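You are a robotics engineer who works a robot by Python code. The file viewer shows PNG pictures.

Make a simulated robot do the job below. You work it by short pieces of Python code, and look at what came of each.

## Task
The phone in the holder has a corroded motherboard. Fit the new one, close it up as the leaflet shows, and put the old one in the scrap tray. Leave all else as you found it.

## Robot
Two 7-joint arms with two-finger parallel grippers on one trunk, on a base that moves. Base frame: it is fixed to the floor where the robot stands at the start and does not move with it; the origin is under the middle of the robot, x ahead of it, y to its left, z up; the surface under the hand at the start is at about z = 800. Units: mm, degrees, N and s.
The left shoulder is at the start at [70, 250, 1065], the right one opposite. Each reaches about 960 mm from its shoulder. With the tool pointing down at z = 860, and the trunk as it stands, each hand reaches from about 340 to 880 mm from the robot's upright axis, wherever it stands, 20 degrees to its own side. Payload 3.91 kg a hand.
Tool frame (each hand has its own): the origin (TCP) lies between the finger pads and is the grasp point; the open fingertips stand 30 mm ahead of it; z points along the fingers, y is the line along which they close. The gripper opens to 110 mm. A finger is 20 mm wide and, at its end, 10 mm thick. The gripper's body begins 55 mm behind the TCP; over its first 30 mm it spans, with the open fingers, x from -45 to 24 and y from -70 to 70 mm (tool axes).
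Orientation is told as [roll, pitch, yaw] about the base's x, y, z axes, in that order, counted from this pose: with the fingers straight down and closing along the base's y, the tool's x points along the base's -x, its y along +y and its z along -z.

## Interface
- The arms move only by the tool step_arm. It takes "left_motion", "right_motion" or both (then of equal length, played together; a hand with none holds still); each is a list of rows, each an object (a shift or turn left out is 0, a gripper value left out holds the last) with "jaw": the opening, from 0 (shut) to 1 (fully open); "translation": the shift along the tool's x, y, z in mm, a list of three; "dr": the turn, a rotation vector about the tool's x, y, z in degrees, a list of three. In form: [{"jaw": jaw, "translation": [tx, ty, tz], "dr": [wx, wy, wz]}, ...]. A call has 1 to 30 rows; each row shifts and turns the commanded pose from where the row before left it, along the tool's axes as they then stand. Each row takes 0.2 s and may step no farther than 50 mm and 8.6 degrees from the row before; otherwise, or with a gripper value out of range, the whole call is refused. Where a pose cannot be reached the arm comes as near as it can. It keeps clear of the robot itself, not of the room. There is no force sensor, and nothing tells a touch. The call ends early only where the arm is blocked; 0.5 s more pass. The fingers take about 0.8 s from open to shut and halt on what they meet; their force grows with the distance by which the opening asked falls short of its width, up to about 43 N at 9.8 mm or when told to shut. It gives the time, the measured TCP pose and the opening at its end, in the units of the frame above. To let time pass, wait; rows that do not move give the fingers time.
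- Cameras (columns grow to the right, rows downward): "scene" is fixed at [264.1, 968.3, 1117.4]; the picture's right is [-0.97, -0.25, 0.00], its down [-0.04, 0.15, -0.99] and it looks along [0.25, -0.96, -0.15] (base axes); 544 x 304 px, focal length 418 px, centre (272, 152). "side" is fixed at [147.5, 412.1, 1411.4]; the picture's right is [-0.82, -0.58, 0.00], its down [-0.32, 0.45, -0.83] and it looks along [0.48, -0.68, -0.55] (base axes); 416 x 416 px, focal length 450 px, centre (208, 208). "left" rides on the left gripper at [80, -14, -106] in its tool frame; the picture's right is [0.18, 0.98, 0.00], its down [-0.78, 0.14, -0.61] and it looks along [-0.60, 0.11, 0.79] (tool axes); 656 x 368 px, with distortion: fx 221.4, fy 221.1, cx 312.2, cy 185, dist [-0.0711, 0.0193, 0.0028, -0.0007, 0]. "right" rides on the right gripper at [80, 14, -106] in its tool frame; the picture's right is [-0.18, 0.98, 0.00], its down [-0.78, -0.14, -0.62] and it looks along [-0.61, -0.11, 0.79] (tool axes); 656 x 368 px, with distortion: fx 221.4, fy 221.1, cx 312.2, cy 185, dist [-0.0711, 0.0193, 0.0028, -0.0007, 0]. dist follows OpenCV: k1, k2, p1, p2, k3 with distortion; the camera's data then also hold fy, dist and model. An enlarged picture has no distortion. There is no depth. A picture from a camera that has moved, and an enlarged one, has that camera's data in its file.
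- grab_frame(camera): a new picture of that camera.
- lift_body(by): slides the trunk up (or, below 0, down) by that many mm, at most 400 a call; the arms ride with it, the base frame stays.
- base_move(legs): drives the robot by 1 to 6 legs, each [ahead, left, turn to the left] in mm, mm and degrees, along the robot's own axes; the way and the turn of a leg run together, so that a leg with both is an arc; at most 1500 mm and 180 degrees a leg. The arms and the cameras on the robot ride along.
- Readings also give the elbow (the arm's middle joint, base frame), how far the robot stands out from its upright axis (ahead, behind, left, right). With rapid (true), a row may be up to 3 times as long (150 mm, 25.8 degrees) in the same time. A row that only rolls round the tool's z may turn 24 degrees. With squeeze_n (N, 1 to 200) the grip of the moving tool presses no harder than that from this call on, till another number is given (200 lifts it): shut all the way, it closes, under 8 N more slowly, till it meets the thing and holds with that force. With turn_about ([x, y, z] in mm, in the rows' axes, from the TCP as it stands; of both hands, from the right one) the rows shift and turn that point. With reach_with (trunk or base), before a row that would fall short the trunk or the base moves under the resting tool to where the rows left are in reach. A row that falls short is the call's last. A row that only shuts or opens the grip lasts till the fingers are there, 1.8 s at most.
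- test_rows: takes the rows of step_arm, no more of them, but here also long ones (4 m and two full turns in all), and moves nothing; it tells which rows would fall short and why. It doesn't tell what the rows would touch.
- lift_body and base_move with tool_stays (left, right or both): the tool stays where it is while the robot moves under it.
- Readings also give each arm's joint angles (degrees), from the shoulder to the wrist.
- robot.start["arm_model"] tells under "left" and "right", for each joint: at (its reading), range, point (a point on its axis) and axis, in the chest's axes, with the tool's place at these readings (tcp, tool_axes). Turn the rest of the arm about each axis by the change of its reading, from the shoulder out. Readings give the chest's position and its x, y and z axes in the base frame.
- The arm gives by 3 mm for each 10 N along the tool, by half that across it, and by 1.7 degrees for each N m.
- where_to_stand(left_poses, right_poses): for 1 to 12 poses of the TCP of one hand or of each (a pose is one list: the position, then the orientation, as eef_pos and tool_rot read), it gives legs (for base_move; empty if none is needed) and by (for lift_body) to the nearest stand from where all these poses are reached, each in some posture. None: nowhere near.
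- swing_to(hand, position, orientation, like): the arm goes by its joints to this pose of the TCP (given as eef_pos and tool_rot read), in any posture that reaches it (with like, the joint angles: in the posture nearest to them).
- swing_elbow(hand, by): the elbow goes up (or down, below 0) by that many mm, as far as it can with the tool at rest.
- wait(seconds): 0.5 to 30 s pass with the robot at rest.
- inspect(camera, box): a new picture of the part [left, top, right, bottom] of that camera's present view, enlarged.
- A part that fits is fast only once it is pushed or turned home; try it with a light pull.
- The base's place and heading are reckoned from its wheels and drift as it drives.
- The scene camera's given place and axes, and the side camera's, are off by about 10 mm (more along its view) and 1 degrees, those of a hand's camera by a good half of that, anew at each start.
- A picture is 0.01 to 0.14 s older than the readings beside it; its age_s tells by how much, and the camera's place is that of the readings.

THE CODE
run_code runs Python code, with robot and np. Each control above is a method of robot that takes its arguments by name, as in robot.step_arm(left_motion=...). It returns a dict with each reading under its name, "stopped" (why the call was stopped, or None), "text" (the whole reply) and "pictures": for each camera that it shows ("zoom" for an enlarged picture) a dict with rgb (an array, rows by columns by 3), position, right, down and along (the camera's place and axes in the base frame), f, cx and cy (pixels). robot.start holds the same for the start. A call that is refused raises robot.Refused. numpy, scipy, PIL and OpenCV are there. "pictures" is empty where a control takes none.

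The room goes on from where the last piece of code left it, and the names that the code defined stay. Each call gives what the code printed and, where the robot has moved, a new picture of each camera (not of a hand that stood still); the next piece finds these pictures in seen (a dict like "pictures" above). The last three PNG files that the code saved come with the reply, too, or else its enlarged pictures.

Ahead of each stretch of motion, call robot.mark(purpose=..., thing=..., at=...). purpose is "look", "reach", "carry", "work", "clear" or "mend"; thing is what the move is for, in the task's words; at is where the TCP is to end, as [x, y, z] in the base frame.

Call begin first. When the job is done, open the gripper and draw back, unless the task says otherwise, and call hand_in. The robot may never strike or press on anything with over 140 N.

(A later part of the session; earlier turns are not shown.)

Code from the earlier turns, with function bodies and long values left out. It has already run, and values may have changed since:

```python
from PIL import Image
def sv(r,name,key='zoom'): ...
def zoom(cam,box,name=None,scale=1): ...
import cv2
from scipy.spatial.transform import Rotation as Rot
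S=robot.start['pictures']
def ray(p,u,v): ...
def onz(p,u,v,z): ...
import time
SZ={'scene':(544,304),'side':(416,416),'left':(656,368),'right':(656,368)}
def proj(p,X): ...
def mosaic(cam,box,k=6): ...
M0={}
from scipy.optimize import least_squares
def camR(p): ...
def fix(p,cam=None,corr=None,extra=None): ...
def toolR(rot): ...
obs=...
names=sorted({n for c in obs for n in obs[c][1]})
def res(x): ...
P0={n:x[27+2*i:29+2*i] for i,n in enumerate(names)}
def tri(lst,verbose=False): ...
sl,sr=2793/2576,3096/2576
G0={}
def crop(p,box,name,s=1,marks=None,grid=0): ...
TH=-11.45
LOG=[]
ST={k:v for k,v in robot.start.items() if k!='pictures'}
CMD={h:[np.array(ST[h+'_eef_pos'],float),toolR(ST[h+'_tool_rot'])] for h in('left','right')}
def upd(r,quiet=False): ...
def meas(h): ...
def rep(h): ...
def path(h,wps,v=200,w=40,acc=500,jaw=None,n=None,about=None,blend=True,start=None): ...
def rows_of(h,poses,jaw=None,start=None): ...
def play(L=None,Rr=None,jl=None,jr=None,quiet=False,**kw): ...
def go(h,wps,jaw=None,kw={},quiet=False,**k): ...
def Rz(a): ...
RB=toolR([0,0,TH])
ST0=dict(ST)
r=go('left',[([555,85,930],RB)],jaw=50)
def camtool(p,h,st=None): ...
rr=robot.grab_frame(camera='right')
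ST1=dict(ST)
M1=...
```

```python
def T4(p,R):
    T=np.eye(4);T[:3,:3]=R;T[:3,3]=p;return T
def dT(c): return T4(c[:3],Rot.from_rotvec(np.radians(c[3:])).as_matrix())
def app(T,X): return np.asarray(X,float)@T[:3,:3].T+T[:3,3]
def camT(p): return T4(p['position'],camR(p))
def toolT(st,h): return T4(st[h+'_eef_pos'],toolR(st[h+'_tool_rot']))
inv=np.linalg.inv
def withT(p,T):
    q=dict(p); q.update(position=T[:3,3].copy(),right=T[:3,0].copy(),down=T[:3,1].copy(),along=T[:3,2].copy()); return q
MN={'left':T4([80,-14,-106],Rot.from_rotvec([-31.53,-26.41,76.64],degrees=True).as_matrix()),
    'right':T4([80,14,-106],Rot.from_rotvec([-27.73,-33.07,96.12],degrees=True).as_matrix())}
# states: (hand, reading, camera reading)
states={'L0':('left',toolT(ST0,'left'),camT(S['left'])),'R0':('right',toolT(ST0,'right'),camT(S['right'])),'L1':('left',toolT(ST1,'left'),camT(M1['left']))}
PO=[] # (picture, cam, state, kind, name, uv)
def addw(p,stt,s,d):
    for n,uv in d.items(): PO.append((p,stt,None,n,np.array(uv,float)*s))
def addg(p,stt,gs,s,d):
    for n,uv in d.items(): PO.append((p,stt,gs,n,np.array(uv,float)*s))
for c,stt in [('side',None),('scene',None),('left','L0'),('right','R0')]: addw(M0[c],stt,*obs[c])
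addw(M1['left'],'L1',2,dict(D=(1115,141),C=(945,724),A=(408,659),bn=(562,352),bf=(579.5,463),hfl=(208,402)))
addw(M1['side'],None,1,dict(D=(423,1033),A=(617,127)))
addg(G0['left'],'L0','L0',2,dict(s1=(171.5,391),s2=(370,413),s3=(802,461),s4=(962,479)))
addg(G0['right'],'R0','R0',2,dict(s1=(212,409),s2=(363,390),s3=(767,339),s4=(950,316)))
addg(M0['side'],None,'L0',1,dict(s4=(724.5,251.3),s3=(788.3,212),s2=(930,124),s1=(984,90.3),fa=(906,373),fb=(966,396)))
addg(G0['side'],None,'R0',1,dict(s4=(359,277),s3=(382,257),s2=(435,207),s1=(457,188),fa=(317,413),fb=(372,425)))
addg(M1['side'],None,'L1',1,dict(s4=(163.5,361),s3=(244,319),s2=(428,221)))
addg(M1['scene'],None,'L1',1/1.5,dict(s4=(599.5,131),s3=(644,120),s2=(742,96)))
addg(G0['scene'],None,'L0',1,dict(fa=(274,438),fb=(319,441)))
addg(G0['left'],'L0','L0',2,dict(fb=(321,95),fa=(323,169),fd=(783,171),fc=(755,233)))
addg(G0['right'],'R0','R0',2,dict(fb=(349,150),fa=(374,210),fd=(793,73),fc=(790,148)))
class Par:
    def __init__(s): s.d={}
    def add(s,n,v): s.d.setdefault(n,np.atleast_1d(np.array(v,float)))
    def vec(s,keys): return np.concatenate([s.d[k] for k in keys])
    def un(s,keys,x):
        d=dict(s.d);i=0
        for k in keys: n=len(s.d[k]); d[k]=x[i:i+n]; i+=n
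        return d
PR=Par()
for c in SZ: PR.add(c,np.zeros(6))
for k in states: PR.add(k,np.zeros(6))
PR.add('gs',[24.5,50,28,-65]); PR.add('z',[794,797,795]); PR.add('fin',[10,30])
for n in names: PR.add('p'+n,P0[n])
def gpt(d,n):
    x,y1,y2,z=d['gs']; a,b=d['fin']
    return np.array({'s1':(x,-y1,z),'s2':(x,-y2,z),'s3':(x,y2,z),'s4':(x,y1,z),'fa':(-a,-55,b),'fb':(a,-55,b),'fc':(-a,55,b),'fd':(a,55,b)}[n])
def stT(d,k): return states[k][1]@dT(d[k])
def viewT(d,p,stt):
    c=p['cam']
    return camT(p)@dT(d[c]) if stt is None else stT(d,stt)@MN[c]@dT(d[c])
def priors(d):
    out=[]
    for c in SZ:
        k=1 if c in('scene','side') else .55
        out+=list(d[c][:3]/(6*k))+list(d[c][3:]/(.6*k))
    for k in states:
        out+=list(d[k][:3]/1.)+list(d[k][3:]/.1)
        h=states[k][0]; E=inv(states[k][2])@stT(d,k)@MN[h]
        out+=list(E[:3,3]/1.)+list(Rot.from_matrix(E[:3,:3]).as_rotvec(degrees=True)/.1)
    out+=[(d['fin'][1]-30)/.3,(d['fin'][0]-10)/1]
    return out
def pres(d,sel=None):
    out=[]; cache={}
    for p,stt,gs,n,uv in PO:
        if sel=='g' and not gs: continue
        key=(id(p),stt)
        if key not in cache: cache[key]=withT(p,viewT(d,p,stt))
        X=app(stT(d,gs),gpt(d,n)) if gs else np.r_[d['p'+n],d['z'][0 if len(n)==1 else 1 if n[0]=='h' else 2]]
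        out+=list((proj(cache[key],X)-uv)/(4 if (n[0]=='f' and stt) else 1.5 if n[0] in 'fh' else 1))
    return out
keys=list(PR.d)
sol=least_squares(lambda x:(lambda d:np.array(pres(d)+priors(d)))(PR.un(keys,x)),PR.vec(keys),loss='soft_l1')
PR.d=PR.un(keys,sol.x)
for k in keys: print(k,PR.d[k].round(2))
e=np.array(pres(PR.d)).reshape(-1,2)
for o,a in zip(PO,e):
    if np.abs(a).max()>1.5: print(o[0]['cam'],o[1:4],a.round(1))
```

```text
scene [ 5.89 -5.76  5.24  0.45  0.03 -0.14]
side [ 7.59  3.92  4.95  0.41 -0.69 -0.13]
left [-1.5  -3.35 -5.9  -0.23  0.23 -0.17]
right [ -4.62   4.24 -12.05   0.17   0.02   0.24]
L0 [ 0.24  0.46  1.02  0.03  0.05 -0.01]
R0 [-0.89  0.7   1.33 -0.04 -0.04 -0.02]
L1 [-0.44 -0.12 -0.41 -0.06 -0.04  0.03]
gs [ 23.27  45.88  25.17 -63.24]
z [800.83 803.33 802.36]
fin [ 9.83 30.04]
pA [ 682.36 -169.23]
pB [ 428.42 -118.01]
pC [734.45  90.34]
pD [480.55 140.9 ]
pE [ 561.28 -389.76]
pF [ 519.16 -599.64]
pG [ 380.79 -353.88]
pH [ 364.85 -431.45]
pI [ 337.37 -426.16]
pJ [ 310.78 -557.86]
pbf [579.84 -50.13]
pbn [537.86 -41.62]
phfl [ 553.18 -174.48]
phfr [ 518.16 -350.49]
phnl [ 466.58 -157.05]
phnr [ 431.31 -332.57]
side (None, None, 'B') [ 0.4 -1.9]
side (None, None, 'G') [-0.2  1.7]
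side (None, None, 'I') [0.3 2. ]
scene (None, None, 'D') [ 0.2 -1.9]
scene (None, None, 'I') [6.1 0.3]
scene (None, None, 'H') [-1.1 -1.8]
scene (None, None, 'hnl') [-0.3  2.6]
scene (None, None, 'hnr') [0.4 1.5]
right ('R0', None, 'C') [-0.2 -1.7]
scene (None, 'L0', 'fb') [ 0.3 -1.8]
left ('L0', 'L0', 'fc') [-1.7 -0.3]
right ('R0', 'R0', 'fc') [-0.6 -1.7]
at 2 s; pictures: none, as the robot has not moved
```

```python
from scipy.ndimage import map_coordinates,gaussian_filter
PR.add('th',[-11.45]); ORG=np.array([492.3,-253.7,0])
def BT(d=None): return T4(ORG,Rz((d or PR.d)['th'][0]))
def W(b): return app(BT(),b)
def B(w): return app(inv(BT()),w)
def V(p,stt=None): return withT(p,viewT(PR.d,p,stt))
def bz(q,u,v,z): return B(onz(q,u,v,z))
def initbox(n,q,pts,s,z):
    b=np.array([bz(q,u*s,v*s,z) for u,v in pts]); u=np.sort(b[:,0]); v=np.sort(b[:,1])
    PR.d[n]=np.array([u[:2].mean(),u[2:].mean(),v[:2].mean(),v[2:].mean()]); print(n,PR.d[n].round(1))
q=V(M1['left'],'L1'); qs=V(M0['side'])
def tri2(lst,verbose=True):
    A=np.zeros((3,3));b=np.zeros(3);rs=[]
    for p,u,v in lst:
        o,d=ray(p,u,v); Pm=np.eye(3)-np.outer(d,d); A+=Pm;b+=Pm@o; rs.append((o,Pm))
    X=np.linalg.solve(A,b)
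    if verbose: print('B',B(X).round(2),'miss',[round(float(np.linalg.norm(Pm@(X-o))),2) for o,Pm in rs])
    return X
tri2([(q,686*2,181*2),(qs,834,1180)]); tri2([(q,972*2,254*2),(V(M1['side']),456,846)])
zp=809
for n,pts in dict(P1=[(347,112),(412,124),(444,262),(384,250)],P2=[(595,163),(686,181),(688,308),(607,293)],P3=[(848,227),(972,254),(954,348),(839,327)],P4=[(416,390),(458,398),(481,484),(441,476)],P5=[(692,443),(923,482),(909,562),(696,531)],P6=[(444,543),(533,555),(534,562),(447,550)],P7=[(448,620),(573,635),(574,646),(451,631)],P8=[(699,610),(891,636),(883,693),(702,668)]).items(): initbox(n,q,pts,2,zp)
qr=V(M0['right'],'R0')
for n,(a,b,c,d) in dict(Q1=(383,379,409,406),Q2=(560,383,581,410),Q3=(735,386,757,412),Q4=(907,388,935,417),Q5=(413,576,444,604),Q6=(576,574,595,609),Q7=(725,581,760,609),Q8=(891,574,909,620),Q9=(872,741,891,766)).items(): initbox(n,qr,[(a,b),(c,b),(c,d),(a,d)],sr,zp)
for n in names: print(n,B(np.r_[PR.d['p'+n],0]).round(1))
```

```text
B [-58.15 263.19 810.21] miss [0.19, 0.19]
B [-54.6  348.91 808.77] miss [0.31, 0.31]
P1 [-57.5 -22.3 171.5 188.5]
P2 [-57.7 -22.1 237.3 262.6]
P3 [-54.6 -25.4 310.7 349.3]
P4 [ 23.   57.  168.  181.9]
P5 [ 25.7  63.8 261.9 348.4]
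P6 [ 88.4  92.  161.3 195.5]
P7 [131.4 138.2 152.  205.2]
P8 [105.6 142.3 262.2 348.2]
Q1 [ -64.   -56.6 -302.1 -294.8]
Q2 [ -63.8  -56.4 -252.3 -246.3]
Q3 [ -63.8  -56.6 -202.7 -196.4]
Q4 [ -64.1  -56.1 -153.6 -145.7]
Q5 [  -4.7    4.9 -303.7 -293.9]
Q6 [  -6.2    5.8 -252.2 -246.2]
Q7 [  -4.6    5.  -205.1 -194. ]
Q8 [  -7.8    8.1 -152.2 -146.5]
Q9 [  54.6   65.1 -153.  -146.3]
A [169.5 120.5   0. ]
B [-89.5 120.3   0. ]
C [169.  385.3   0. ]
D [-89.8 384.4   0. ]
E [  94.6 -119.7    0. ]
F [  95.  -333.7    0. ]
G [ -89.4 -120.3    0. ]
H [ -89.6 -199.5    0. ]
I [-117.6 -199.8    0. ]
J [-117.5 -334.1    0. ]
bf [ 45.4 216.9   0. ]
bn [  2.6 216.9   0. ]
hfl [43.9 89.7  0. ]
hfr [ 44.6 -89.7   0. ]
hnl [-44.4  89.6   0. ]
hnr [-44.1 -89.4   0. ]
at 2 s; pictures: none, as the robot has not moved
```

```python
PR.d['MB']=np.array([-90,170,120,385.]); PR.d['MS']=np.array([-90,95,-334,-120.]); PR.d['MT']=np.array([-118,-200.])
PR.d['HP']=np.array([-45,45,-90,90.])
PR.d['zz']=np.array([801.5,8.,2.,2.5]) # mat top, rest height, mat thickness, plate top over mat top
PR.d['org']=np.r_[ORG[:2],0,0]
def BT(d=None):
    d=d or PR.d; o=d['org']; return T4([o[0],o[1],0],Rz(d['th'][0]))@T4([0,0,801.5],Rot.from_rotvec(np.radians([o[2],o[3],0])).as_matrix())@T4([0,0,-801.5],np.eye(3))
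BOX=['P%d'%i for i in range(1,9)]+['Q%d'%i for i in range(1,10)]
def edges(d):
    """name -> (a,b,outward normal,kind)"""
    E={}; zm,hp,tm,zh=d['zz']
    def rect(n,r,z,kind):
        u0,u1,v0,v1=r
        E[n+'n']=([u0,v0,z],[u0,v1,z],[-1,0,0],kind); E[n+'f']=([u1,v0,z],[u1,v1,z],[1,0,0],kind)
        E[n+'r']=([u0,v0,z],[u1,v0,z],[0,-1,0],kind); E[n+'l']=([u0,v1,z],[u1,v1,z],[0,1,0],kind)
    for n in BOX: rect(n,d[n],zm+hp,'top')
    rect('MB',d['MB'],zm,'far'); rect('MS',d['MS'],zm,'far')
    u0,u1,v0,v1=d['MS']; a,b=d['MT']
    E['MSn']=([u0,b,zm],[u0,v1,zm],[-1,0,0],'far'); E['MSr']=([a,v0,zm],[40,v0,zm],[0,-1,0],'far')
    E['MTn']=([a,v0,zm],[a,b,zm],[-1,0,0],'far'); E['MTl']=([a,b,zm],[u0,b,zm],[0,1,0],'far')
    rect('HP',d['HP'],zm+zh,'plate')
    return E
def lin(im): return im.astype(np.float32)
def find_edges(q,d,rad=5,only=None):
    im=lin(q['rgb']); H_,W_=im.shape[:2]; T=BT(d); cpos=app(inv(T),q['position']); out=[]
    ch=[gaussian_filter(im[...,i],.8) for i in range(3)]
    for n,(a,b,nr,kind) in edges(d).items():
        a=np.array(a);b=np.array(b);nr=np.array(nr,float); mid=(a+b)/2; vd=cpos-mid; dist=np.linalg.norm(vd); facing=nr@vd/dist
        if kind=='top' and facing*8*q['f']/dist<5: continue
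        if kind in('far','plate') and facing>-.02: continue
        Lm=np.linalg.norm(b-a); m=1.2 if kind=='top' else 5
        ts=np.linspace(m/Lm,1-m/Lm,int(np.clip(Lm/1.5,3,40))); X=app(T,a+np.outer(ts,b-a))
        if (((X-q['position'])@q['along'])<20).any(): continue
        uv=proj(q,X); t=proj(q,app(T,a+np.outer(ts+.001,b-a)))-uv; t/=np.linalg.norm(t,axis=1)[:,None]
        nn=np.stack([-t[:,1],t[:,0]],1); o=proj(q,X+.1*T[:3,:3]@nr)-uv; nn*=np.sign((nn*o).sum(1))[:,None]
        ss=np.arange(-rad-2,rad+2.01,.25); got=[]
        for i in range(len(ts)):
            if not(rad+8<uv[i,0]<W_-rad-8 and rad+8<uv[i,1]<H_-rad-8): continue
            pts=uv[i]+ss[:,None,None]*nn[i]+np.arange(-2,3)[None,:,None]*t[i]
            c=np.stack([map_coordinates(ch[k],[pts[...,1]-.5,pts[...,0]-.5],order=1).mean(1) for k in range(3)],1)
            if c.sum(1).min()<8: continue
            blue=(c[:,2]-c[:,0])/(c[:,2]+c[:,0]+1)
            if kind=='top':
                if blue.min()<.3: continue
                g=-np.gradient(c[:,2]+c[:,1])
            elif kind=='far':
                if blue[0]<.3 or blue[-1]>.12 or c[-1,1]<70: continue
                g=np.gradient(c[:,0])
            else:
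                if c[-1,1]<90 or blue[-1]>.1 or c[0,1]>c[-1,1]-25: continue
                g=np.gradient(c[:,1])
            k=np.argmax(g[8:-8])+8
            if g[k]<1.2 or k in(8,len(g)-9): continue
            wv=np.clip(g[k-6:k+7]-.5*g[k],0,None); s=(wv*ss[k-6:k+7]).sum()/wv.sum()
            got.append(uv[i]+s*nn[i])
        if len(got)>=2: out.append((n,np.array(got)))
    return out
def eres(q,d,eo,E=None):
    E=E or edges(d); T=BT(d); R=np.stack([q['right'],q['down'],q['along']],1); out=[]
    for n,uv in eo:
        a=(app(T,E[n][0])-q['position'])@R; b=(app(T,E[n][1])-q['position'])@R; l=np.cross(a,b); l=l/np.hypot(l[0],l[1])
        out.append(((uv[:,0]-q['cx'])*l[0]+(uv[:,1]-q['cy'])*l[1]+q['f']*l[2])*min(1,np.sqrt(8/len(uv))))
    return np.concatenate(out) if out else np.zeros(0)
VIEWS=[(M0['side'],None),(M0['scene'],None),(M1['side'],None),(M0['left'],'L0'),(M0['right'],'R0'),(M1['left'],'L1')]
NOM=dict(P1=(-40,180),P2=(-40,250),P3=(-40,330),P4=(40,175),Q1=(-60,-300),Q2=(-60,-250),Q3=(-60,-200),Q4=(-60,-150),Q5=(0,-300),Q6=(0,-250),Q7=(0,-200),Q8=(0,-150),Q9=(60,-150))
D0={k:PR.d[k].copy() for k in PR.d}
def fullres(d,EO):
    E=edges(d); out=[eres(withT(p,viewT(d,p,stt)),d,eo,E)/.4 for (p,stt),eo in zip(VIEWS,EO)]
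    pr=priors(d)+pres(d,'g')
    for n in BOX+['MB','MS','MT','HP','zz']: pr+=list((d[n]-D0[n])/2)
    pr+=[(d['MB'][2]+d['MS'][3])/.01,(d['MB'][0]+90)/.01]+list(d['org'][2:]/.05)
    return np.concatenate(out+[pr])
def bundle(rads=(7,4)):
    keys=[k for k in PR.d if not(k[0]=='p' or k=='z')]
    for rad in rads:
        EO=[find_edges(V(p,stt),PR.d,rad) for p,stt in VIEWS]
        sol=least_squares(lambda x:fullres(PR.un(keys,x),EO),PR.vec(keys),loss='soft_l1',max_nfev=15,x_scale='jac')
        PR.d=PR.un(keys,sol.x)
        print([(len(eo),np.median(np.abs(eres(V(p,stt),PR.d,eo))).round(2)) for (p,stt),eo in zip(VIEWS,EO)])
    return keys
t=time.time(); keys=bundle(); print(time.time()-t)
for k in keys: print(k,PR.d[k].round(2), ((PR.d[k][:2].mean().round(2),PR.d[k][2:].mean().round(2)) if k in BOX else ''))
```

```text
[(40, np.float64(0.04)), (28, np.float64(0.04)), (14, np.float64(0.04)), (16, np.float64(0.08)), (29, np.float64(0.05)), (17, np.float64(0.04))]
[(40, np.float64(0.03)), (27, np.float64(0.03)), (14, np.float64(0.03)), (15, np.float64(0.06)), (29, np.float64(0.04)), (17, np.float64(0.03))]
21.52475643157959
scene [ 4.68 -5.33  6.11  0.47  0.1  -0.2 ] 
side [ 6.09  3.4   5.66  0.38 -0.59 -0.18] 
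left [-1.48 -3.08 -5.77 -0.13  0.2  -0.15] 
right [ -4.61   4.5  -11.9    0.24   0.03   0.22] 
L0 [ 0.1   0.68  0.94  0.02  0.04 -0.01] 
R0 [-0.8   0.55  1.2  -0.03 -0.05 -0.03] 
L1 [-0.29 -0.22 -0.41 -0.03 -0.02  0.04] 
gs [ 23.02  45.89  25.17 -63.19] 
fin [ 9.81 30.02] 
th [-11.42] 
P1 [-57.61 -22.26 171.35 188.2 ] (np.float64(-39.94), np.float64(179.78))
P2 [-57.61 -22.14 237.   262.44] (np.float64(-39.87), np.float64(249.72))
P3 [-54.62 -25.37 310.37 348.95] (np.float64(-40.0), np.float64(329.66))
P4 [ 22.96  57.02 167.63 181.88] (np.float64(39.99), np.float64(174.76))
P5 [ 25.57  63.84 261.29 348.01] (np.float64(44.7), np.float64(304.65))
P6 [ 87.92  91.96 160.43 195.09] (np.float64(89.94), np.float64(177.76))
P7 [131.52 138.17 151.99 203.95] (np.float64(134.85), np.float64(177.97))
P8 [105.49 142.25 261.37 348.02] (np.float64(123.87), np.float64(304.7))
Q1 [ -63.27  -56.63 -302.15 -296.84] (np.float64(-59.95), np.float64(-299.49))
Q2 [ -63.57  -56.35 -252.26 -247.19] (np.float64(-59.96), np.float64(-249.73))
Q3 [ -63.11  -56.65 -202.65 -196.57] (np.float64(-59.88), np.float64(-199.61))
Q4 [ -63.61  -56.1  -153.64 -146.03] (np.float64(-59.85), np.float64(-149.84))
Q5 [  -4.82    4.89 -303.66 -295.46] (np.float64(0.03), np.float64(-299.56))
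Q6 [  -5.98    5.85 -252.24 -247.05] (np.float64(-0.07), np.float64(-249.65))
Q7 [  -4.67    5.05 -205.07 -194.2 ] (np.float64(0.19), np.float64(-199.63))
Q8 [  -8.11    8.13 -152.25 -146.96] (np.float64(0.01), np.float64(-149.6))
Q9 [  54.68   65.11 -153.03 -146.32] (np.float64(59.9), np.float64(-149.67))
MB [-90.   169.65 120.1  384.49] 
MS [ -90.     94.66 -334.48 -120.1 ] 
MT [-118. -200.] 
HP [-45.    44.73 -89.99  89.54] 
zz [801.2    8.11   2.     2.63] 
org [ 4.9216e+02 -2.5343e+02 -2.0000e-02  1.0000e-02]
at 2 s; pictures: none, as the robot has not moved
```

```python
def fullres(d,EO):
    E=edges(d); out=[eres(withT(p,viewT(d,p,stt)),d,eo,E)/.2 for (p,stt),eo in zip(VIEWS,EO)]
    pr=priors(d)+pres(d,'g')
    for n in BOX+['MB','MS','MT','HP','zz']: pr+=list((d[n]-D0[n])/2)
    for n,(u,v) in NOM.items(): pr+=[(d[n][:2].mean()-u)/.05,(d[n][2:].mean()-v)/.08]
    pr+=list(d['org'][2:]/.05)
    return np.concatenate(out+[pr])
keys=bundle((4,))
for k in ['scene','side','left','right','L0','R0','L1','gs','th','zz','org','MB','MS','HP','Q1','P3']: print(k,PR.d[k].round(2))
def mount(h): return MN[h]@dT(PR.d[h])
def localize(h,m=None,k=3,verbose=True,box=None):
    m=m or mosaic(h,box or [0,0,656,240],k)
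    T0=camT(m)@dT(PR.d[h]); c=np.zeros(6)
    for rad in(10,4):
        eo=find_edges(withT(m,T0@dT(c)),PR.d,rad); E=edges(PR.d)
        sol=least_squares(lambda c:np.r_[eres(withT(m,T0@dT(c)),PR.d,eo,E)/.15,c[:3]/1.5,c[3:]/.15],c,loss='soft_l1'); c=sol.x
    Tc=T0@dT(c); Tt=Tc@inv(mount(h)); m=withT(m,Tc); m['tool']=Tt
    cov=np.linalg.inv(sol.jac.T@sol.jac)
    if verbose:
        print(h,'loc: edges',len(eo),'med',np.median(np.abs(eres(m,PR.d,eo))).round(2),'sd',np.sqrt(np.diag(cov))[:3].max().round(2),'B',B(Tt[:3,3]).round(2),'-cmd',(Tt[:3,3]-CMD[h][0]).round(2),Rot.from_matrix(Tt[:3,:3]@CMD[h][1].T).as_rotvec(degrees=True).round(2),'-read',(Tt[:3,3]-ST[h+'_eef_pos']).round(1))
    return m
mL=localize('left'); mR=localize('right')
print(B(stT(PR.d,'L1')[:3,3]))
def fixed(p): return withT(p,camT(p)@dT(PR.d[p['cam']]))
def rectify(q,u0,u1,v0,v1,z,s=10):
    "top view in bench axes: u up, v to the left"
    us=u1-(np.arange(int((u1-u0)*s))+.5)/s; vs=v1-(np.arange(int((v1-v0)*s))+.5)/s
    U,Vv=np.meshgrid(us,vs,indexing='ij'); uv=proj(q,W(np.stack([U,Vv,np.full_like(U,z)],-1))).astype(np.float32)-.5
    return cv2.remap(q['rgb'],uv[...,0],uv[...,1],cv2.INTER_CUBIC)
q=V(M1['left'],'L1'); qs=V(M1['side']); qc=V(M1['scene'])
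tri2([(q,914.5*2,411*2),(qs,383,674),(qc,633/1.5,726/1.5)])
tri2([(q,916*2,380*2),(qs,392,746),(qc,632/1.5,829/1.5)])
crop(M1['scene'],[370,460,480,580],'a.png',6)
crop(M1['left'],[1730,660,1930,900],'b.png',3)
```

```text
[(40, np.float64(0.03)), (27, np.float64(0.03)), (14, np.float64(0.03)), (15, np.float64(0.05)), (29, np.float64(0.04)), (17, np.float64(0.03))]
scene [ 4.67 -5.33  6.12  0.47  0.1  -0.2 ]
side [ 6.09  3.4   5.68  0.38 -0.59 -0.18]
left [-1.48 -3.08 -5.77 -0.13  0.2  -0.15]
right [ -4.61   4.5  -11.9    0.24   0.03   0.22]
L0 [ 0.1   0.67  0.93  0.02  0.04 -0.01]
R0 [-0.81  0.55  1.2  -0.03 -0.05 -0.03]
L1 [-0.29 -0.22 -0.4  -0.03 -0.02  0.04]
gs [ 23.02  45.89  25.17 -63.19]
th [-11.42]
zz [801.2    8.11   2.     2.66]
org [ 4.9216e+02 -2.5343e+02 -2.0000e-02  1.0000e-02]
MB [-90.   169.65 120.1  384.49]
MS [ -90.     94.66 -334.47 -120.09]
HP [-45.    44.71 -89.58  89.52]
Q1 [ -63.27  -56.72 -303.17 -296.84]
P3 [-54.62 -25.38 310.37 348.95]
left loc: edges 14 med 0.02 sd 0.06 B [ -8.14 345.05 928.19] -cmd [-2.47  1.44 -1.92] [0.16 0.04 0.11] -read [ 0.2 -0.4  0.4]
right loc: edges 19 med 0.04 sd 0.06 B [ -70.39 -196.5  1014.16] -cmd [ 0.83  0.46 -1.15] [0.07 0.01 0.02] -read [ 0.8  0.7 -1. ]
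[ -8.14362454 345.13801977 928.2177352 ]
B [ -9.59 338.52 830.13] miss [0.24, 0.16, 0.28]
B [ -9.79 339.   802.54] miss [0.52, 0.63, 0.82]
at 2 s; pictures: a.png, b.png
```

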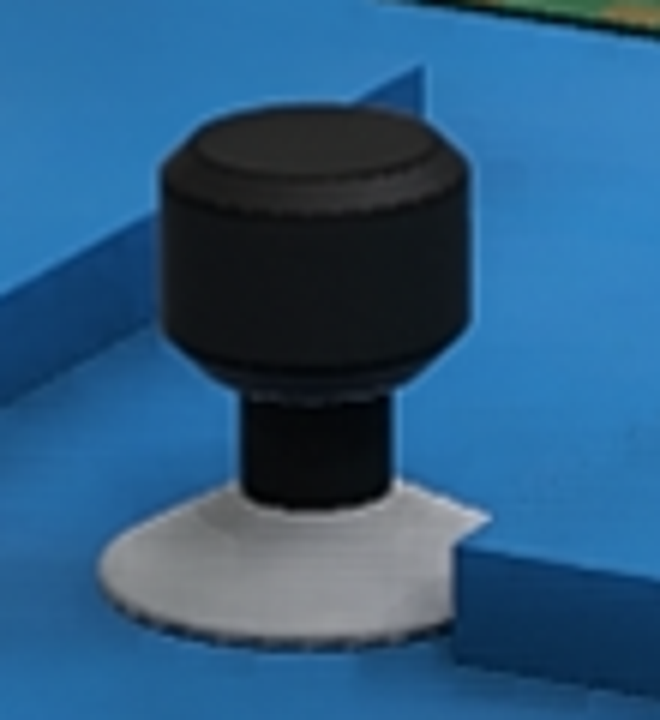

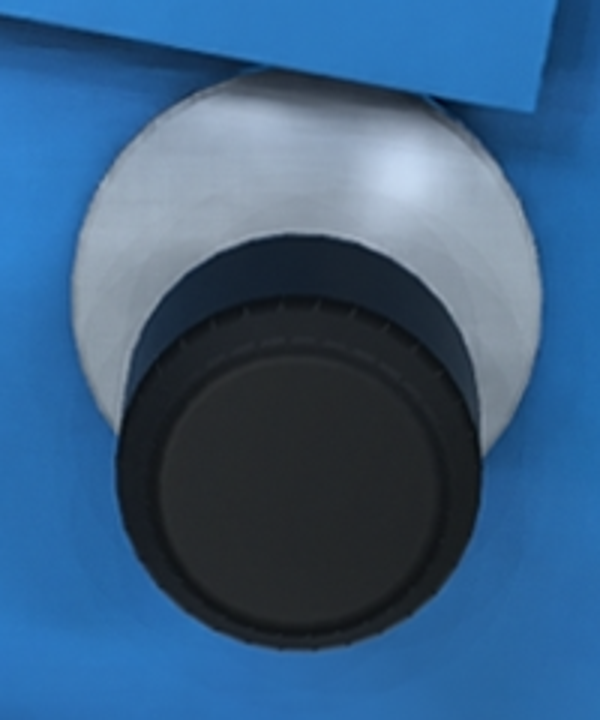

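```python
OFF={}
def setoff(h,m):
    Tt=m['tool']; OFF[h]=(Tt[:3,3]-CMD[h][0],Tt[:3,:3]@CMD[h][1].T)
setoff('left',mL); setoff('right',mR)
TH=PR.d['th'][0]; RB=toolR([0,0,TH])
def tg(h,b,R=None,world=False):
    "command pose for a true pose given in bench coordinates"
    p=np.array(b,float) if world else W(b); R=RB if R is None else R
    return (p-OFF[h][0],OFF[h][1].T@R)
def mk(purpose,thing,pose): robot.mark(purpose=purpose,thing=thing,at=[float(round(a,1)) for a in pose[0]])
def grip(h,w,**kw):
    return play([tuple(CMD[h])],jl=w,**kw) if h=='left' else play(Rr=[tuple(CMD[h])],jr=w,**kw)
CUP=np.array([-9.6,338.6])
a=tg('left',[*CUP,875]); b=tg('left',[*CUP,846])
mk('reach','suction cup',b)
go('left',[a,b],jaw=40,v=120,acc=300)
mL=localize('left')
def look(h,X,size=60,name=None,s=1,q=None):
    "sharp picture round a bench point, size in mm; returns it with the calibrated pose"
    cur=dict(S[h]) if h in('scene','side') else dict(S[h])
    if h in('scene','side'): cur=withT(cur,camT(S[h])@dT(PR.d[h]))
    else: cur=withT(cur,camT(q) if q is not None else T4(CMD[h][0]+OFF[h][0],OFF[h][1]@CMD[h][1])@mount(h))
    Xw=W(X); uv=proj(cur,Xw); Wd,Hd=SZ[h]; dist=(Xw-cur['position'])@cur['along']
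    hh=size/2*cur['f']/dist; hw=hh*Wd/Hd
    uv=np.clip(uv,[min(hw,Wd/2),min(hh,Hd/2)],[max(Wd-hw,Wd/2),max(Hd-hh,Hd/2)])
    p=zoom(h,[max(0,round(uv[0]-hw)),max(0,round(uv[1]-hh)),min(Wd,round(uv[0]+hw)),min(Hd,round(uv[1]+hh))],name,s); p=withT(p,camT(cur)); p['cam']=h
    return p
look('left',[*CUP,820],60,'a.png',1,q=mL); look('scene',[*CUP,820],60,'b.png',1);
```

```text
left t 4.8 pos [549.7  80.9 848.2] rot [-0.3, 0.0, -11.3] w 40.0 err [-2.6  2.   0.4] [-0.13  0.1   0.22] q [90.5, 29.9, -94.0, 104.0, -90.6, 85.9, -117.3]
left loc: edges 14 med 0.04 sd 0.03 B [ -9.01 339.13 848.09] -cmd [-1.78  1.84  0.17] [-0.03  0.04  0.18] -read [ 0.8 -0.1 -0.2]
at 5 s; pictures: scene, left, side, a.png, b.png
```

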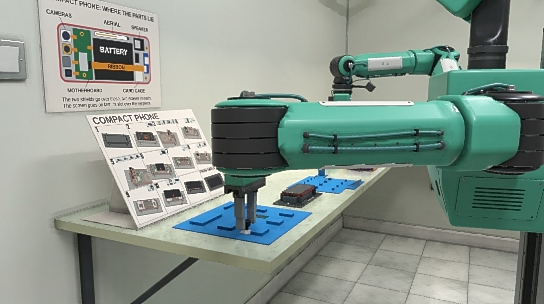

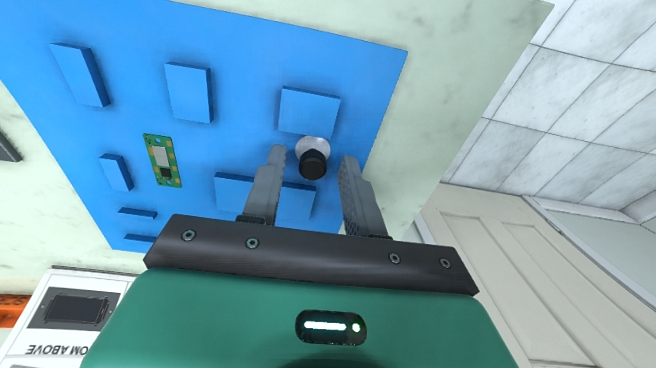

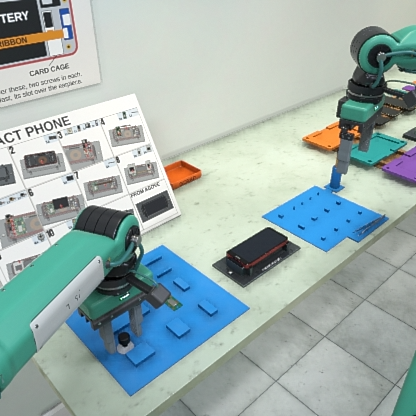

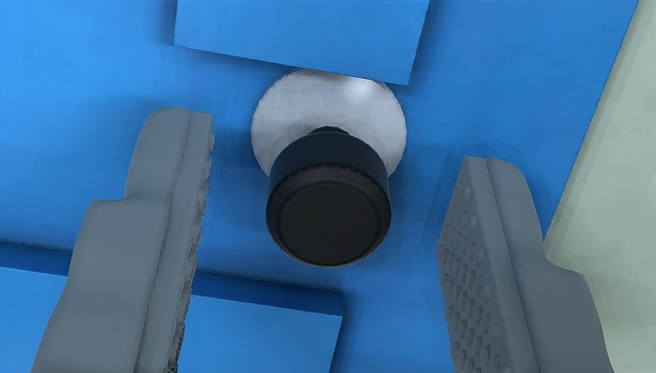

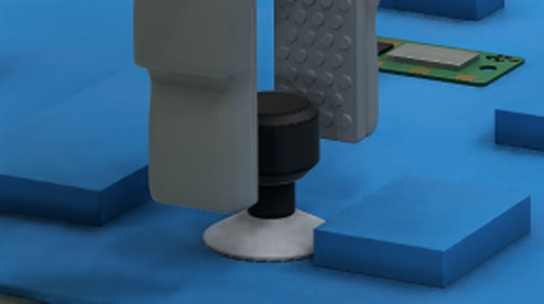

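```python
setoff('left',mL)
b=tg('left',[*CUP,845.5])
go('left',[b],jaw=30,v=30)
mL=localize('left')
grip('left',0)
mL=localize('left'); setoff('left',mL)
CUP_HOME=dict(cmd=[a.copy() for a in CMD['left']],T=mL['tool'].copy())
look('left',[*CUP,820],60,'a.png',1,q=mL); look('scene',[*CUP,820],60,'b.png',1);
```

```text
left t 5.6 pos [549.7  80.4 846.1] rot [-0.2, 0.1, -11.3] w 30.2 err [-1.9  1.9  0.9] [-0.2   0.18  0.29] q [90.2, 29.9, -94.2, 104.0, -90.9, 85.8, -117.2]
left loc: edges 13 med 0.04 sd 0.03 B [ -9.85 338.74 844.79] -cmd [-2.    2.02 -0.54] [-0.14  0.11  0.24] -read [-0.1  0.2 -1.4]
left t 6.2 pos [549.4  80.2 846.3] rot [-0.2, 0.1, -11.3] w 18.3 err [-2.2  1.7  1.1] [-0.2   0.18  0.29] q [90.2, 29.8, -94.2, 104.0, -90.8, 85.8, -117.2]
left loc: edges 13 med 0.04 sd 0.03 B [-10.1  338.54 845.03] -cmd [-2.28  1.88 -0.3 ] [-0.08  0.16  0.24] -read [-0.1  0.2 -1.4]
at 6 s; pictures: scene, left, side, a.png, b.png
```

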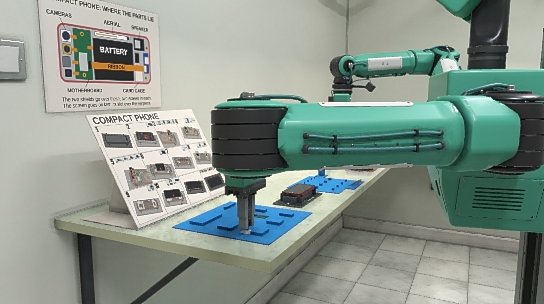

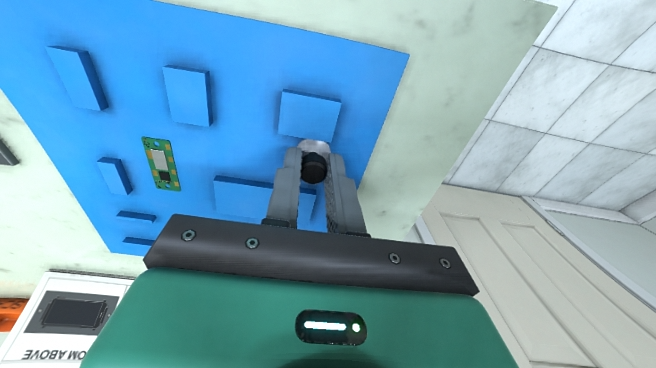

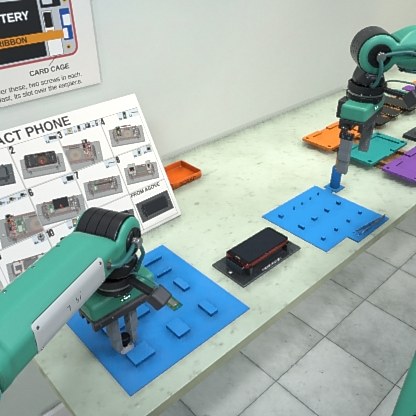

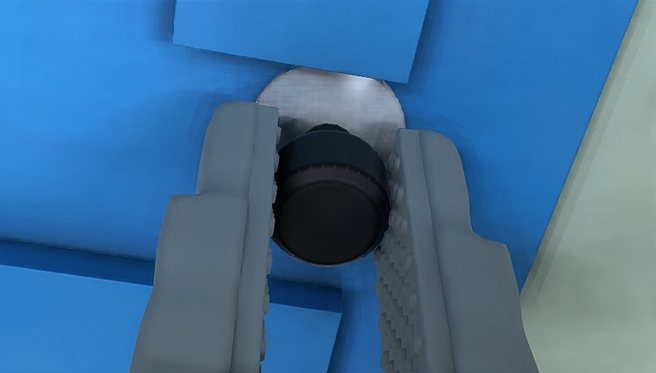

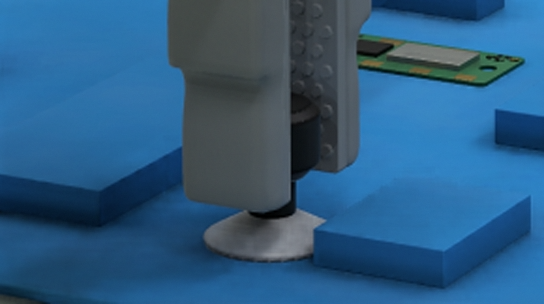

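```python
qL=V(M0['left'],'L0'); qR=V(M0['right'],'R0'); qs=V(M0['side']); qc=V(M0['scene'])
tri2([(qs,1187,708),(qL,1073*sl,432*sl),(qR,1599*sr,642*sr)])
ims=[rectify(q,-50,50,-95,95,831,5) for q in (qL,qR,qs)]
Image.fromarray(np.clip(np.concatenate(ims,0)*1.6,0,255).astype(np.uint8)).save('a.png')
crop(M0['scene'],[700,240,1030,410],'b.png',3)
```

```text
B [1.8000e-01 6.0700e+01 8.3278e+02] miss [0.12, 0.03, 0.11]
at 6 s; pictures: a.png, b.png
```

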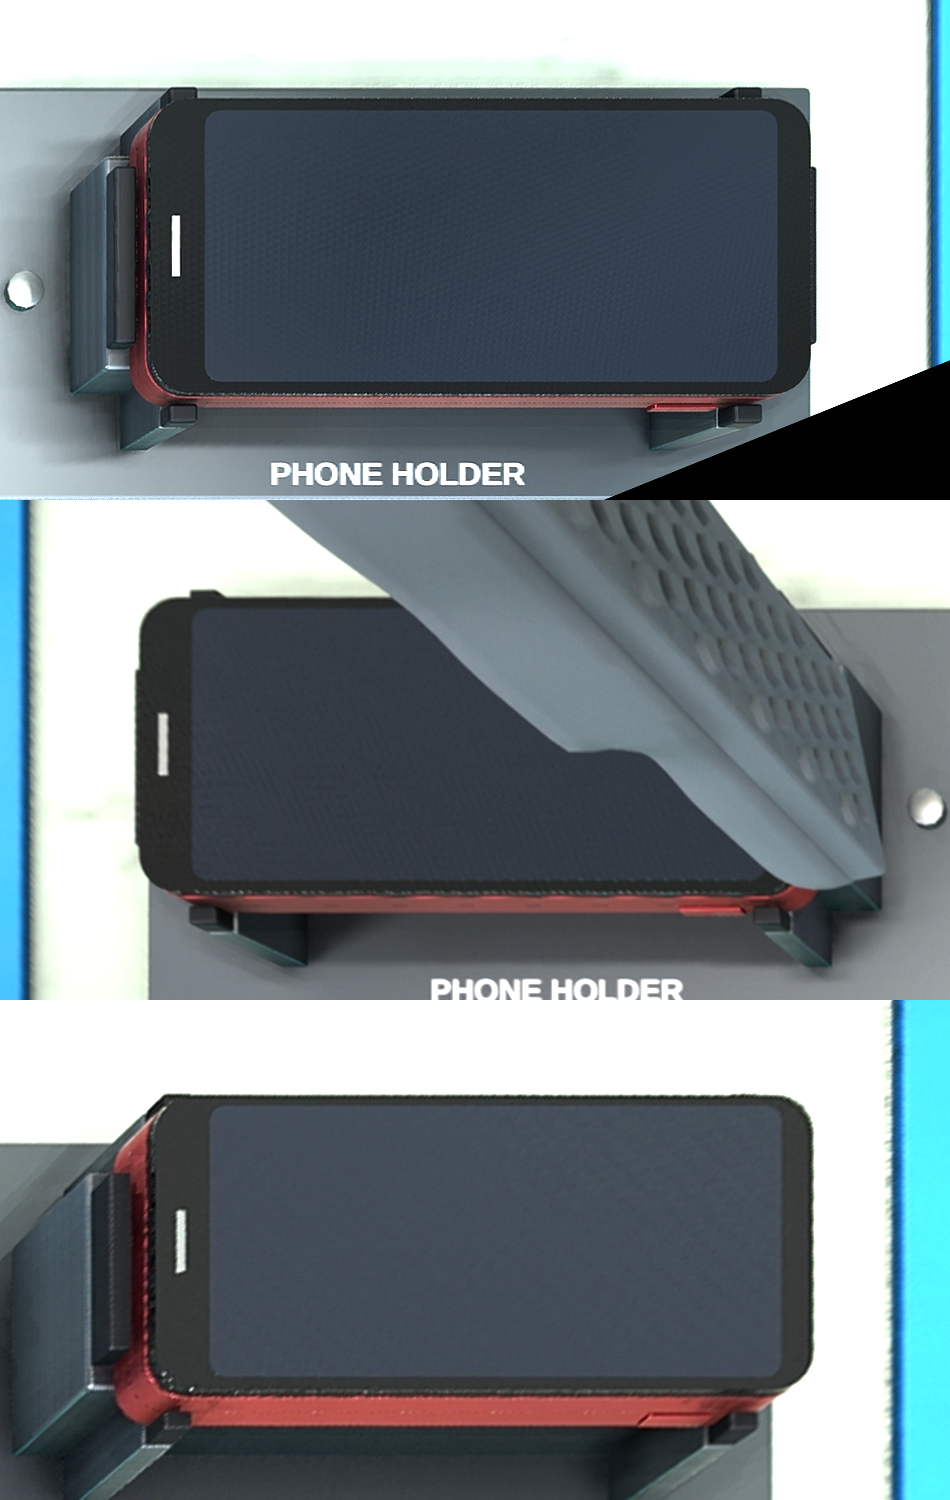

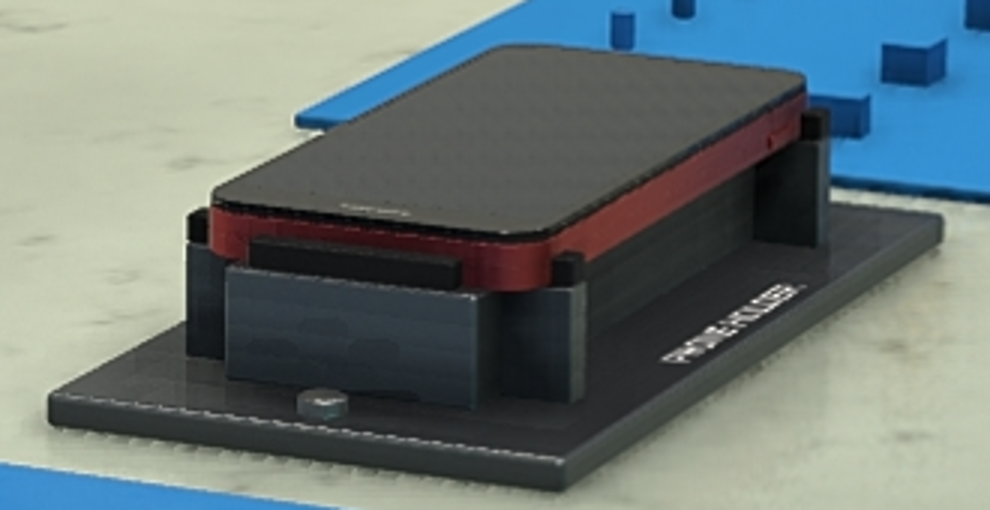

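```python
np.set_printoptions(suppress=True,linewidth=160)
def bez(pts,n=12):
    "rounded polyline: cut each inner corner by a quadratic arc"
    pts=[np.array(p,float) for p in pts]; out=[]
    for i in range(1,len(pts)-1):
        a,b,c=pts[i-1],pts[i],pts[i+1]; r=min(np.linalg.norm(a-b)*.55 if i==1 else np.linalg.norm(a-b)*.5,np.linalg.norm(c-b)*.55 if i==len(pts)-2 else np.linalg.norm(c-b)*.5,40)
        p=b+(a-b)/np.linalg.norm(a-b)*r; q=b+(c-b)/np.linalg.norm(c-b)*r
        for t in np.linspace(0,1,n): out.append((1-t)**2*p+2*t*(1-t)*b+t*t*q)
    return out+[pts[-1]]
def arc(h,goal,z,about=None):
    "way points: straight up to height z (TCP), across while turning, straight down"
    p0,R0=CMD[h]; p1,R1=goal
    pts=[p0]+([np.r_[p0[:2],z]] if z>p0[2]+1 else [])+([np.r_[p1[:2],z]] if z>p1[2]+1 else [])+[p1]
    P=bez(pts,6); D=np.linalg.norm((p1-p0)[:2]); rv=Rot.from_matrix(R1@R0.T).as_rotvec()
    return [(p,Rot.from_rotvec(rv*(np.clip(np.linalg.norm((p-p0)[:2])/D,0,1) if D>1 else 1)).as_matrix()@R0) for p in P[:-1]]+[goal]
ZS=832.8; CUPL=43.8
g=tg('left',[.15,0,ZS+CUPL+8])
mk('carry','suction cup to the screen',g)
go('left',arc('left',g,915))
mL=localize('left'); setoff('left',mL)
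mR=localize('right'); setoff('right',mR)
look('left',[0,0,835],80,'a.png',1,q=mL); look('scene',[0,0,835],60,'b.png',1);
```

```text
left t 9.2 pos [ 493.8 -254.1  887.2] rot [-0.1, -0.3, -11.9] w 18.3 err [-0.8  1.2  2.3] [-0.24 -0.11 -0.24] q [93.1, -16.5, -91.7, 70.1, -86.6, 88.3, -105.3]
left loc: edges 24 med 0.04 sd 0.02 B [  1.69  -0.21 885.74] -cmd [-0.81  1.37  0.84] [-0.24 -0.03 -0.16] -read [ 0.   0.2 -1.5]
right loc: edges 15 med 0.04 sd 0.09 B [ -70.53 -196.33 1014.35] -cmd [ 0.72  0.66 -0.97] [0.04 0.03 0.03] -read [ 0.8  0.8 -0.9]
at 9 s; pictures: scene, left, side, a.png, b.png
```

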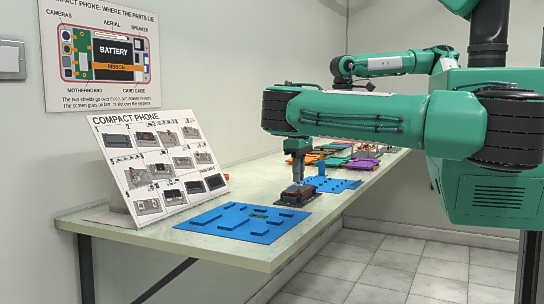

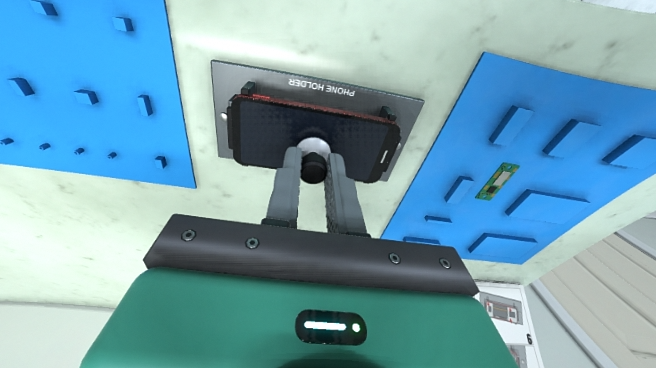

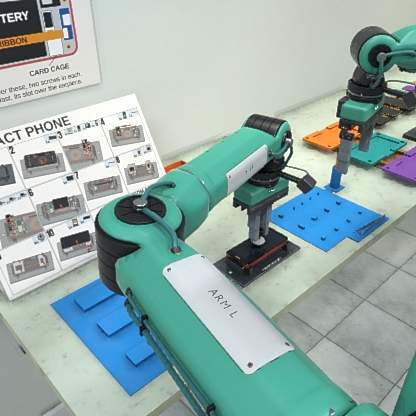

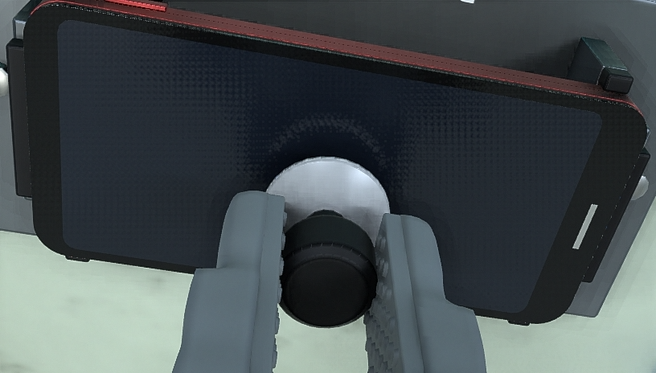

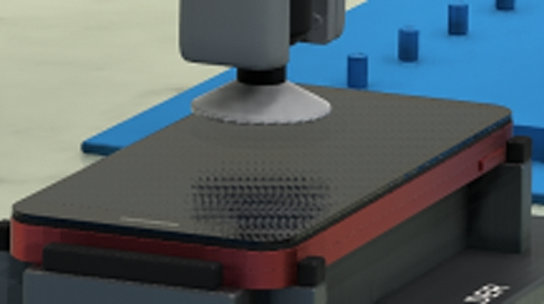

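```python
g0=tg('left',[-.2,0,ZS+CUPL+3]); g=tg('left',[-.2,0,ZS+CUPL-3.5])
mk('work','suction cup onto the screen',g)
go('left',[g0,g],v=15)
mL=localize('left')
look('left',[0,0,835],50,'a.png',1,q=mL); look('scene',[0,0,835],50,'b.png',1);
```

```text
left t 10.6 pos [ 492.1 -254.1  877.3] rot [0.4, -0.1, -11.2] w 18.3 err [-0.7  0.6  5. ] [ 0.13 -0.21  0.06] q [92.4, -16.8, -92.5, 70.0, -87.0, 87.9, -104.7]
left loc: edges 24 med 0.04 sd 0.02 B [ -0.16  -0.31 876.36] -cmd [-0.83  1.06  4.09] [-0.05 -0.19 -0.03] -read [-0.1  0.4 -0.9]
at 11 s; pictures: scene, left, side, a.png, b.png
```

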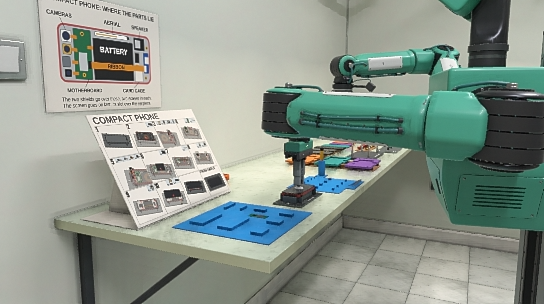

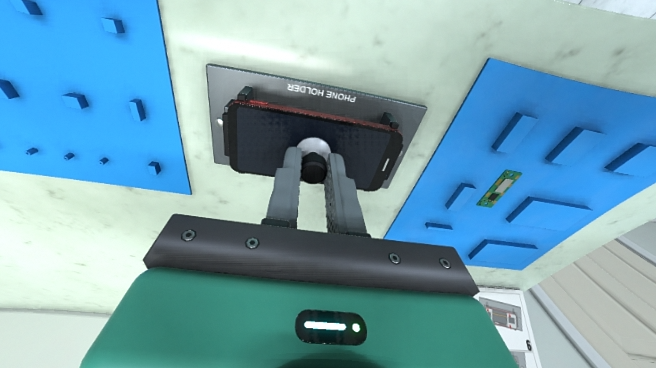

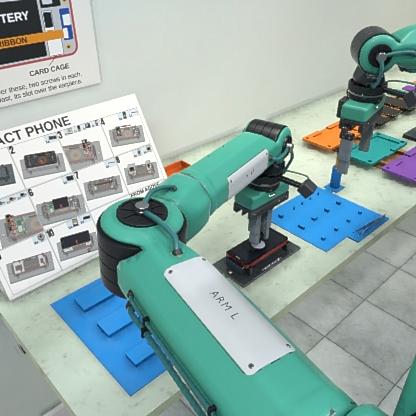

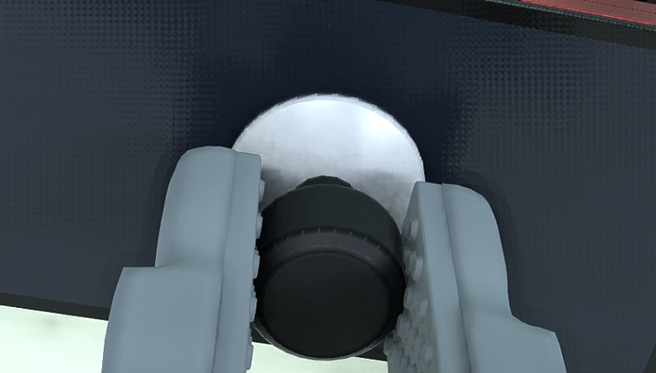

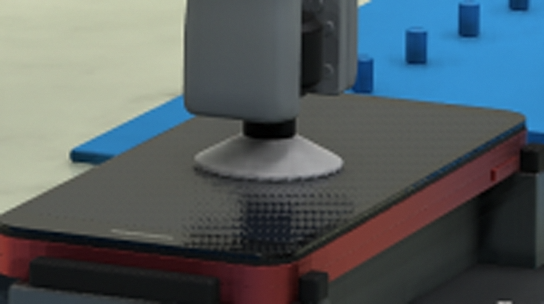

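```python
SCREEN_IN=mL['tool'].copy()
g=tg('left',[-.2,0,ZS+CUPL+5])
mk('work','screen',g)
go('left',[g],v=10)
mL=localize('left')
look('left',[-20,0,835],70,'a.png',1,q=mL); look('scene',[0,0,835],55,'b.png',1.5);
```

```text
left t 11.8 pos [ 490.4 -253.1  879.4] rot [0.4, -0.1, -11.3] w 18.3 err [-2.4  1.6 -1.4] [ 0.13 -0.21 -0.04] q [92.7, -16.7, -92.2, 70.1, -86.8, 88.3, -104.6]
left loc: edges 24 med 0.04 sd 0.02 B [ -0.33  -0.4  879.21] -cmd [-1.01  1.   -1.55] [ 0.16 -0.11 -0.04] -read [ 1.4 -0.6 -0.2]
at 12 s; pictures: scene, left, side, a.png, b.png
```

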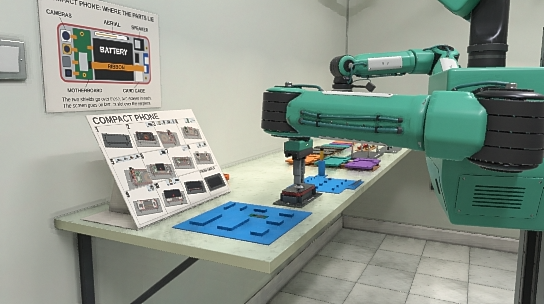

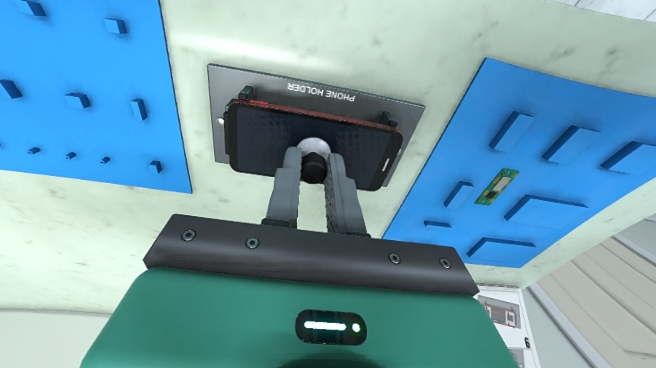

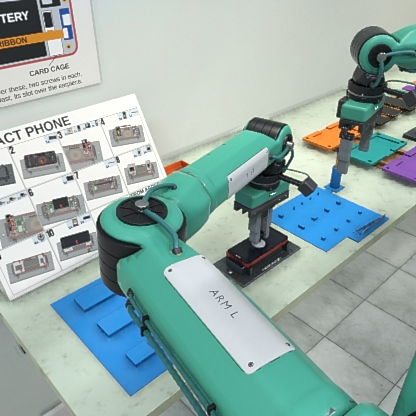

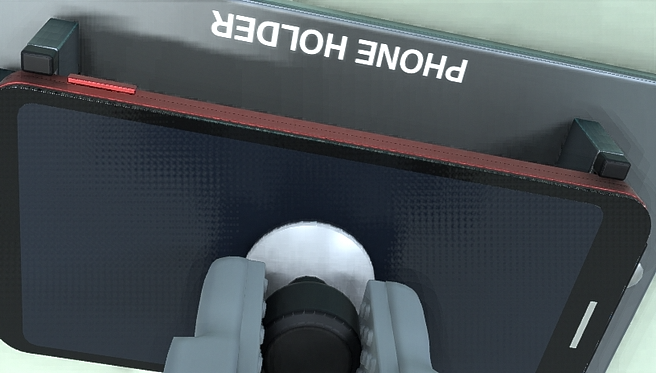

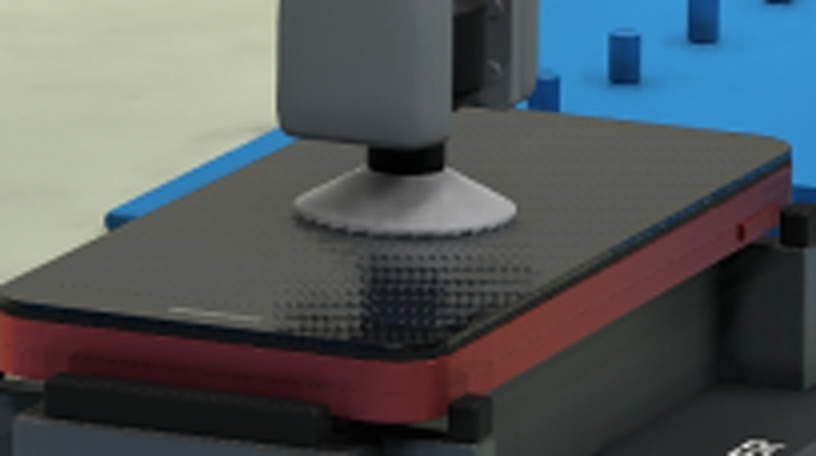

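```python
m=mosaic('scene',[278,182,322,210]); print(m['cx'],m['cy'],M0['scene']['cx'],M0['scene']['cy'])
dx=m['cx']-M0['scene']['cx']; dy=m['cy']-M0['scene']['cy']
a=crop(M0['scene'],[750,240,990,390],None,4); b=crop(m,[750+dx,240+dy,990+dx,390+dy],None,4)
Image.fromarray(np.clip(np.concatenate([a,b],0)*1.5,0,255).astype(np.uint8)).save('a.png')
look('left',[-30,-52,830],28,'b.png',1.5,q=mL); look('left',[-28,58,830],28,'c.png',1.5,q=mL);
```

```text
102.03845818642793 -113.15548865031892 711.7301088659462 66.02955047603744
at 12 s; pictures: a.png, b.png, c.png
```

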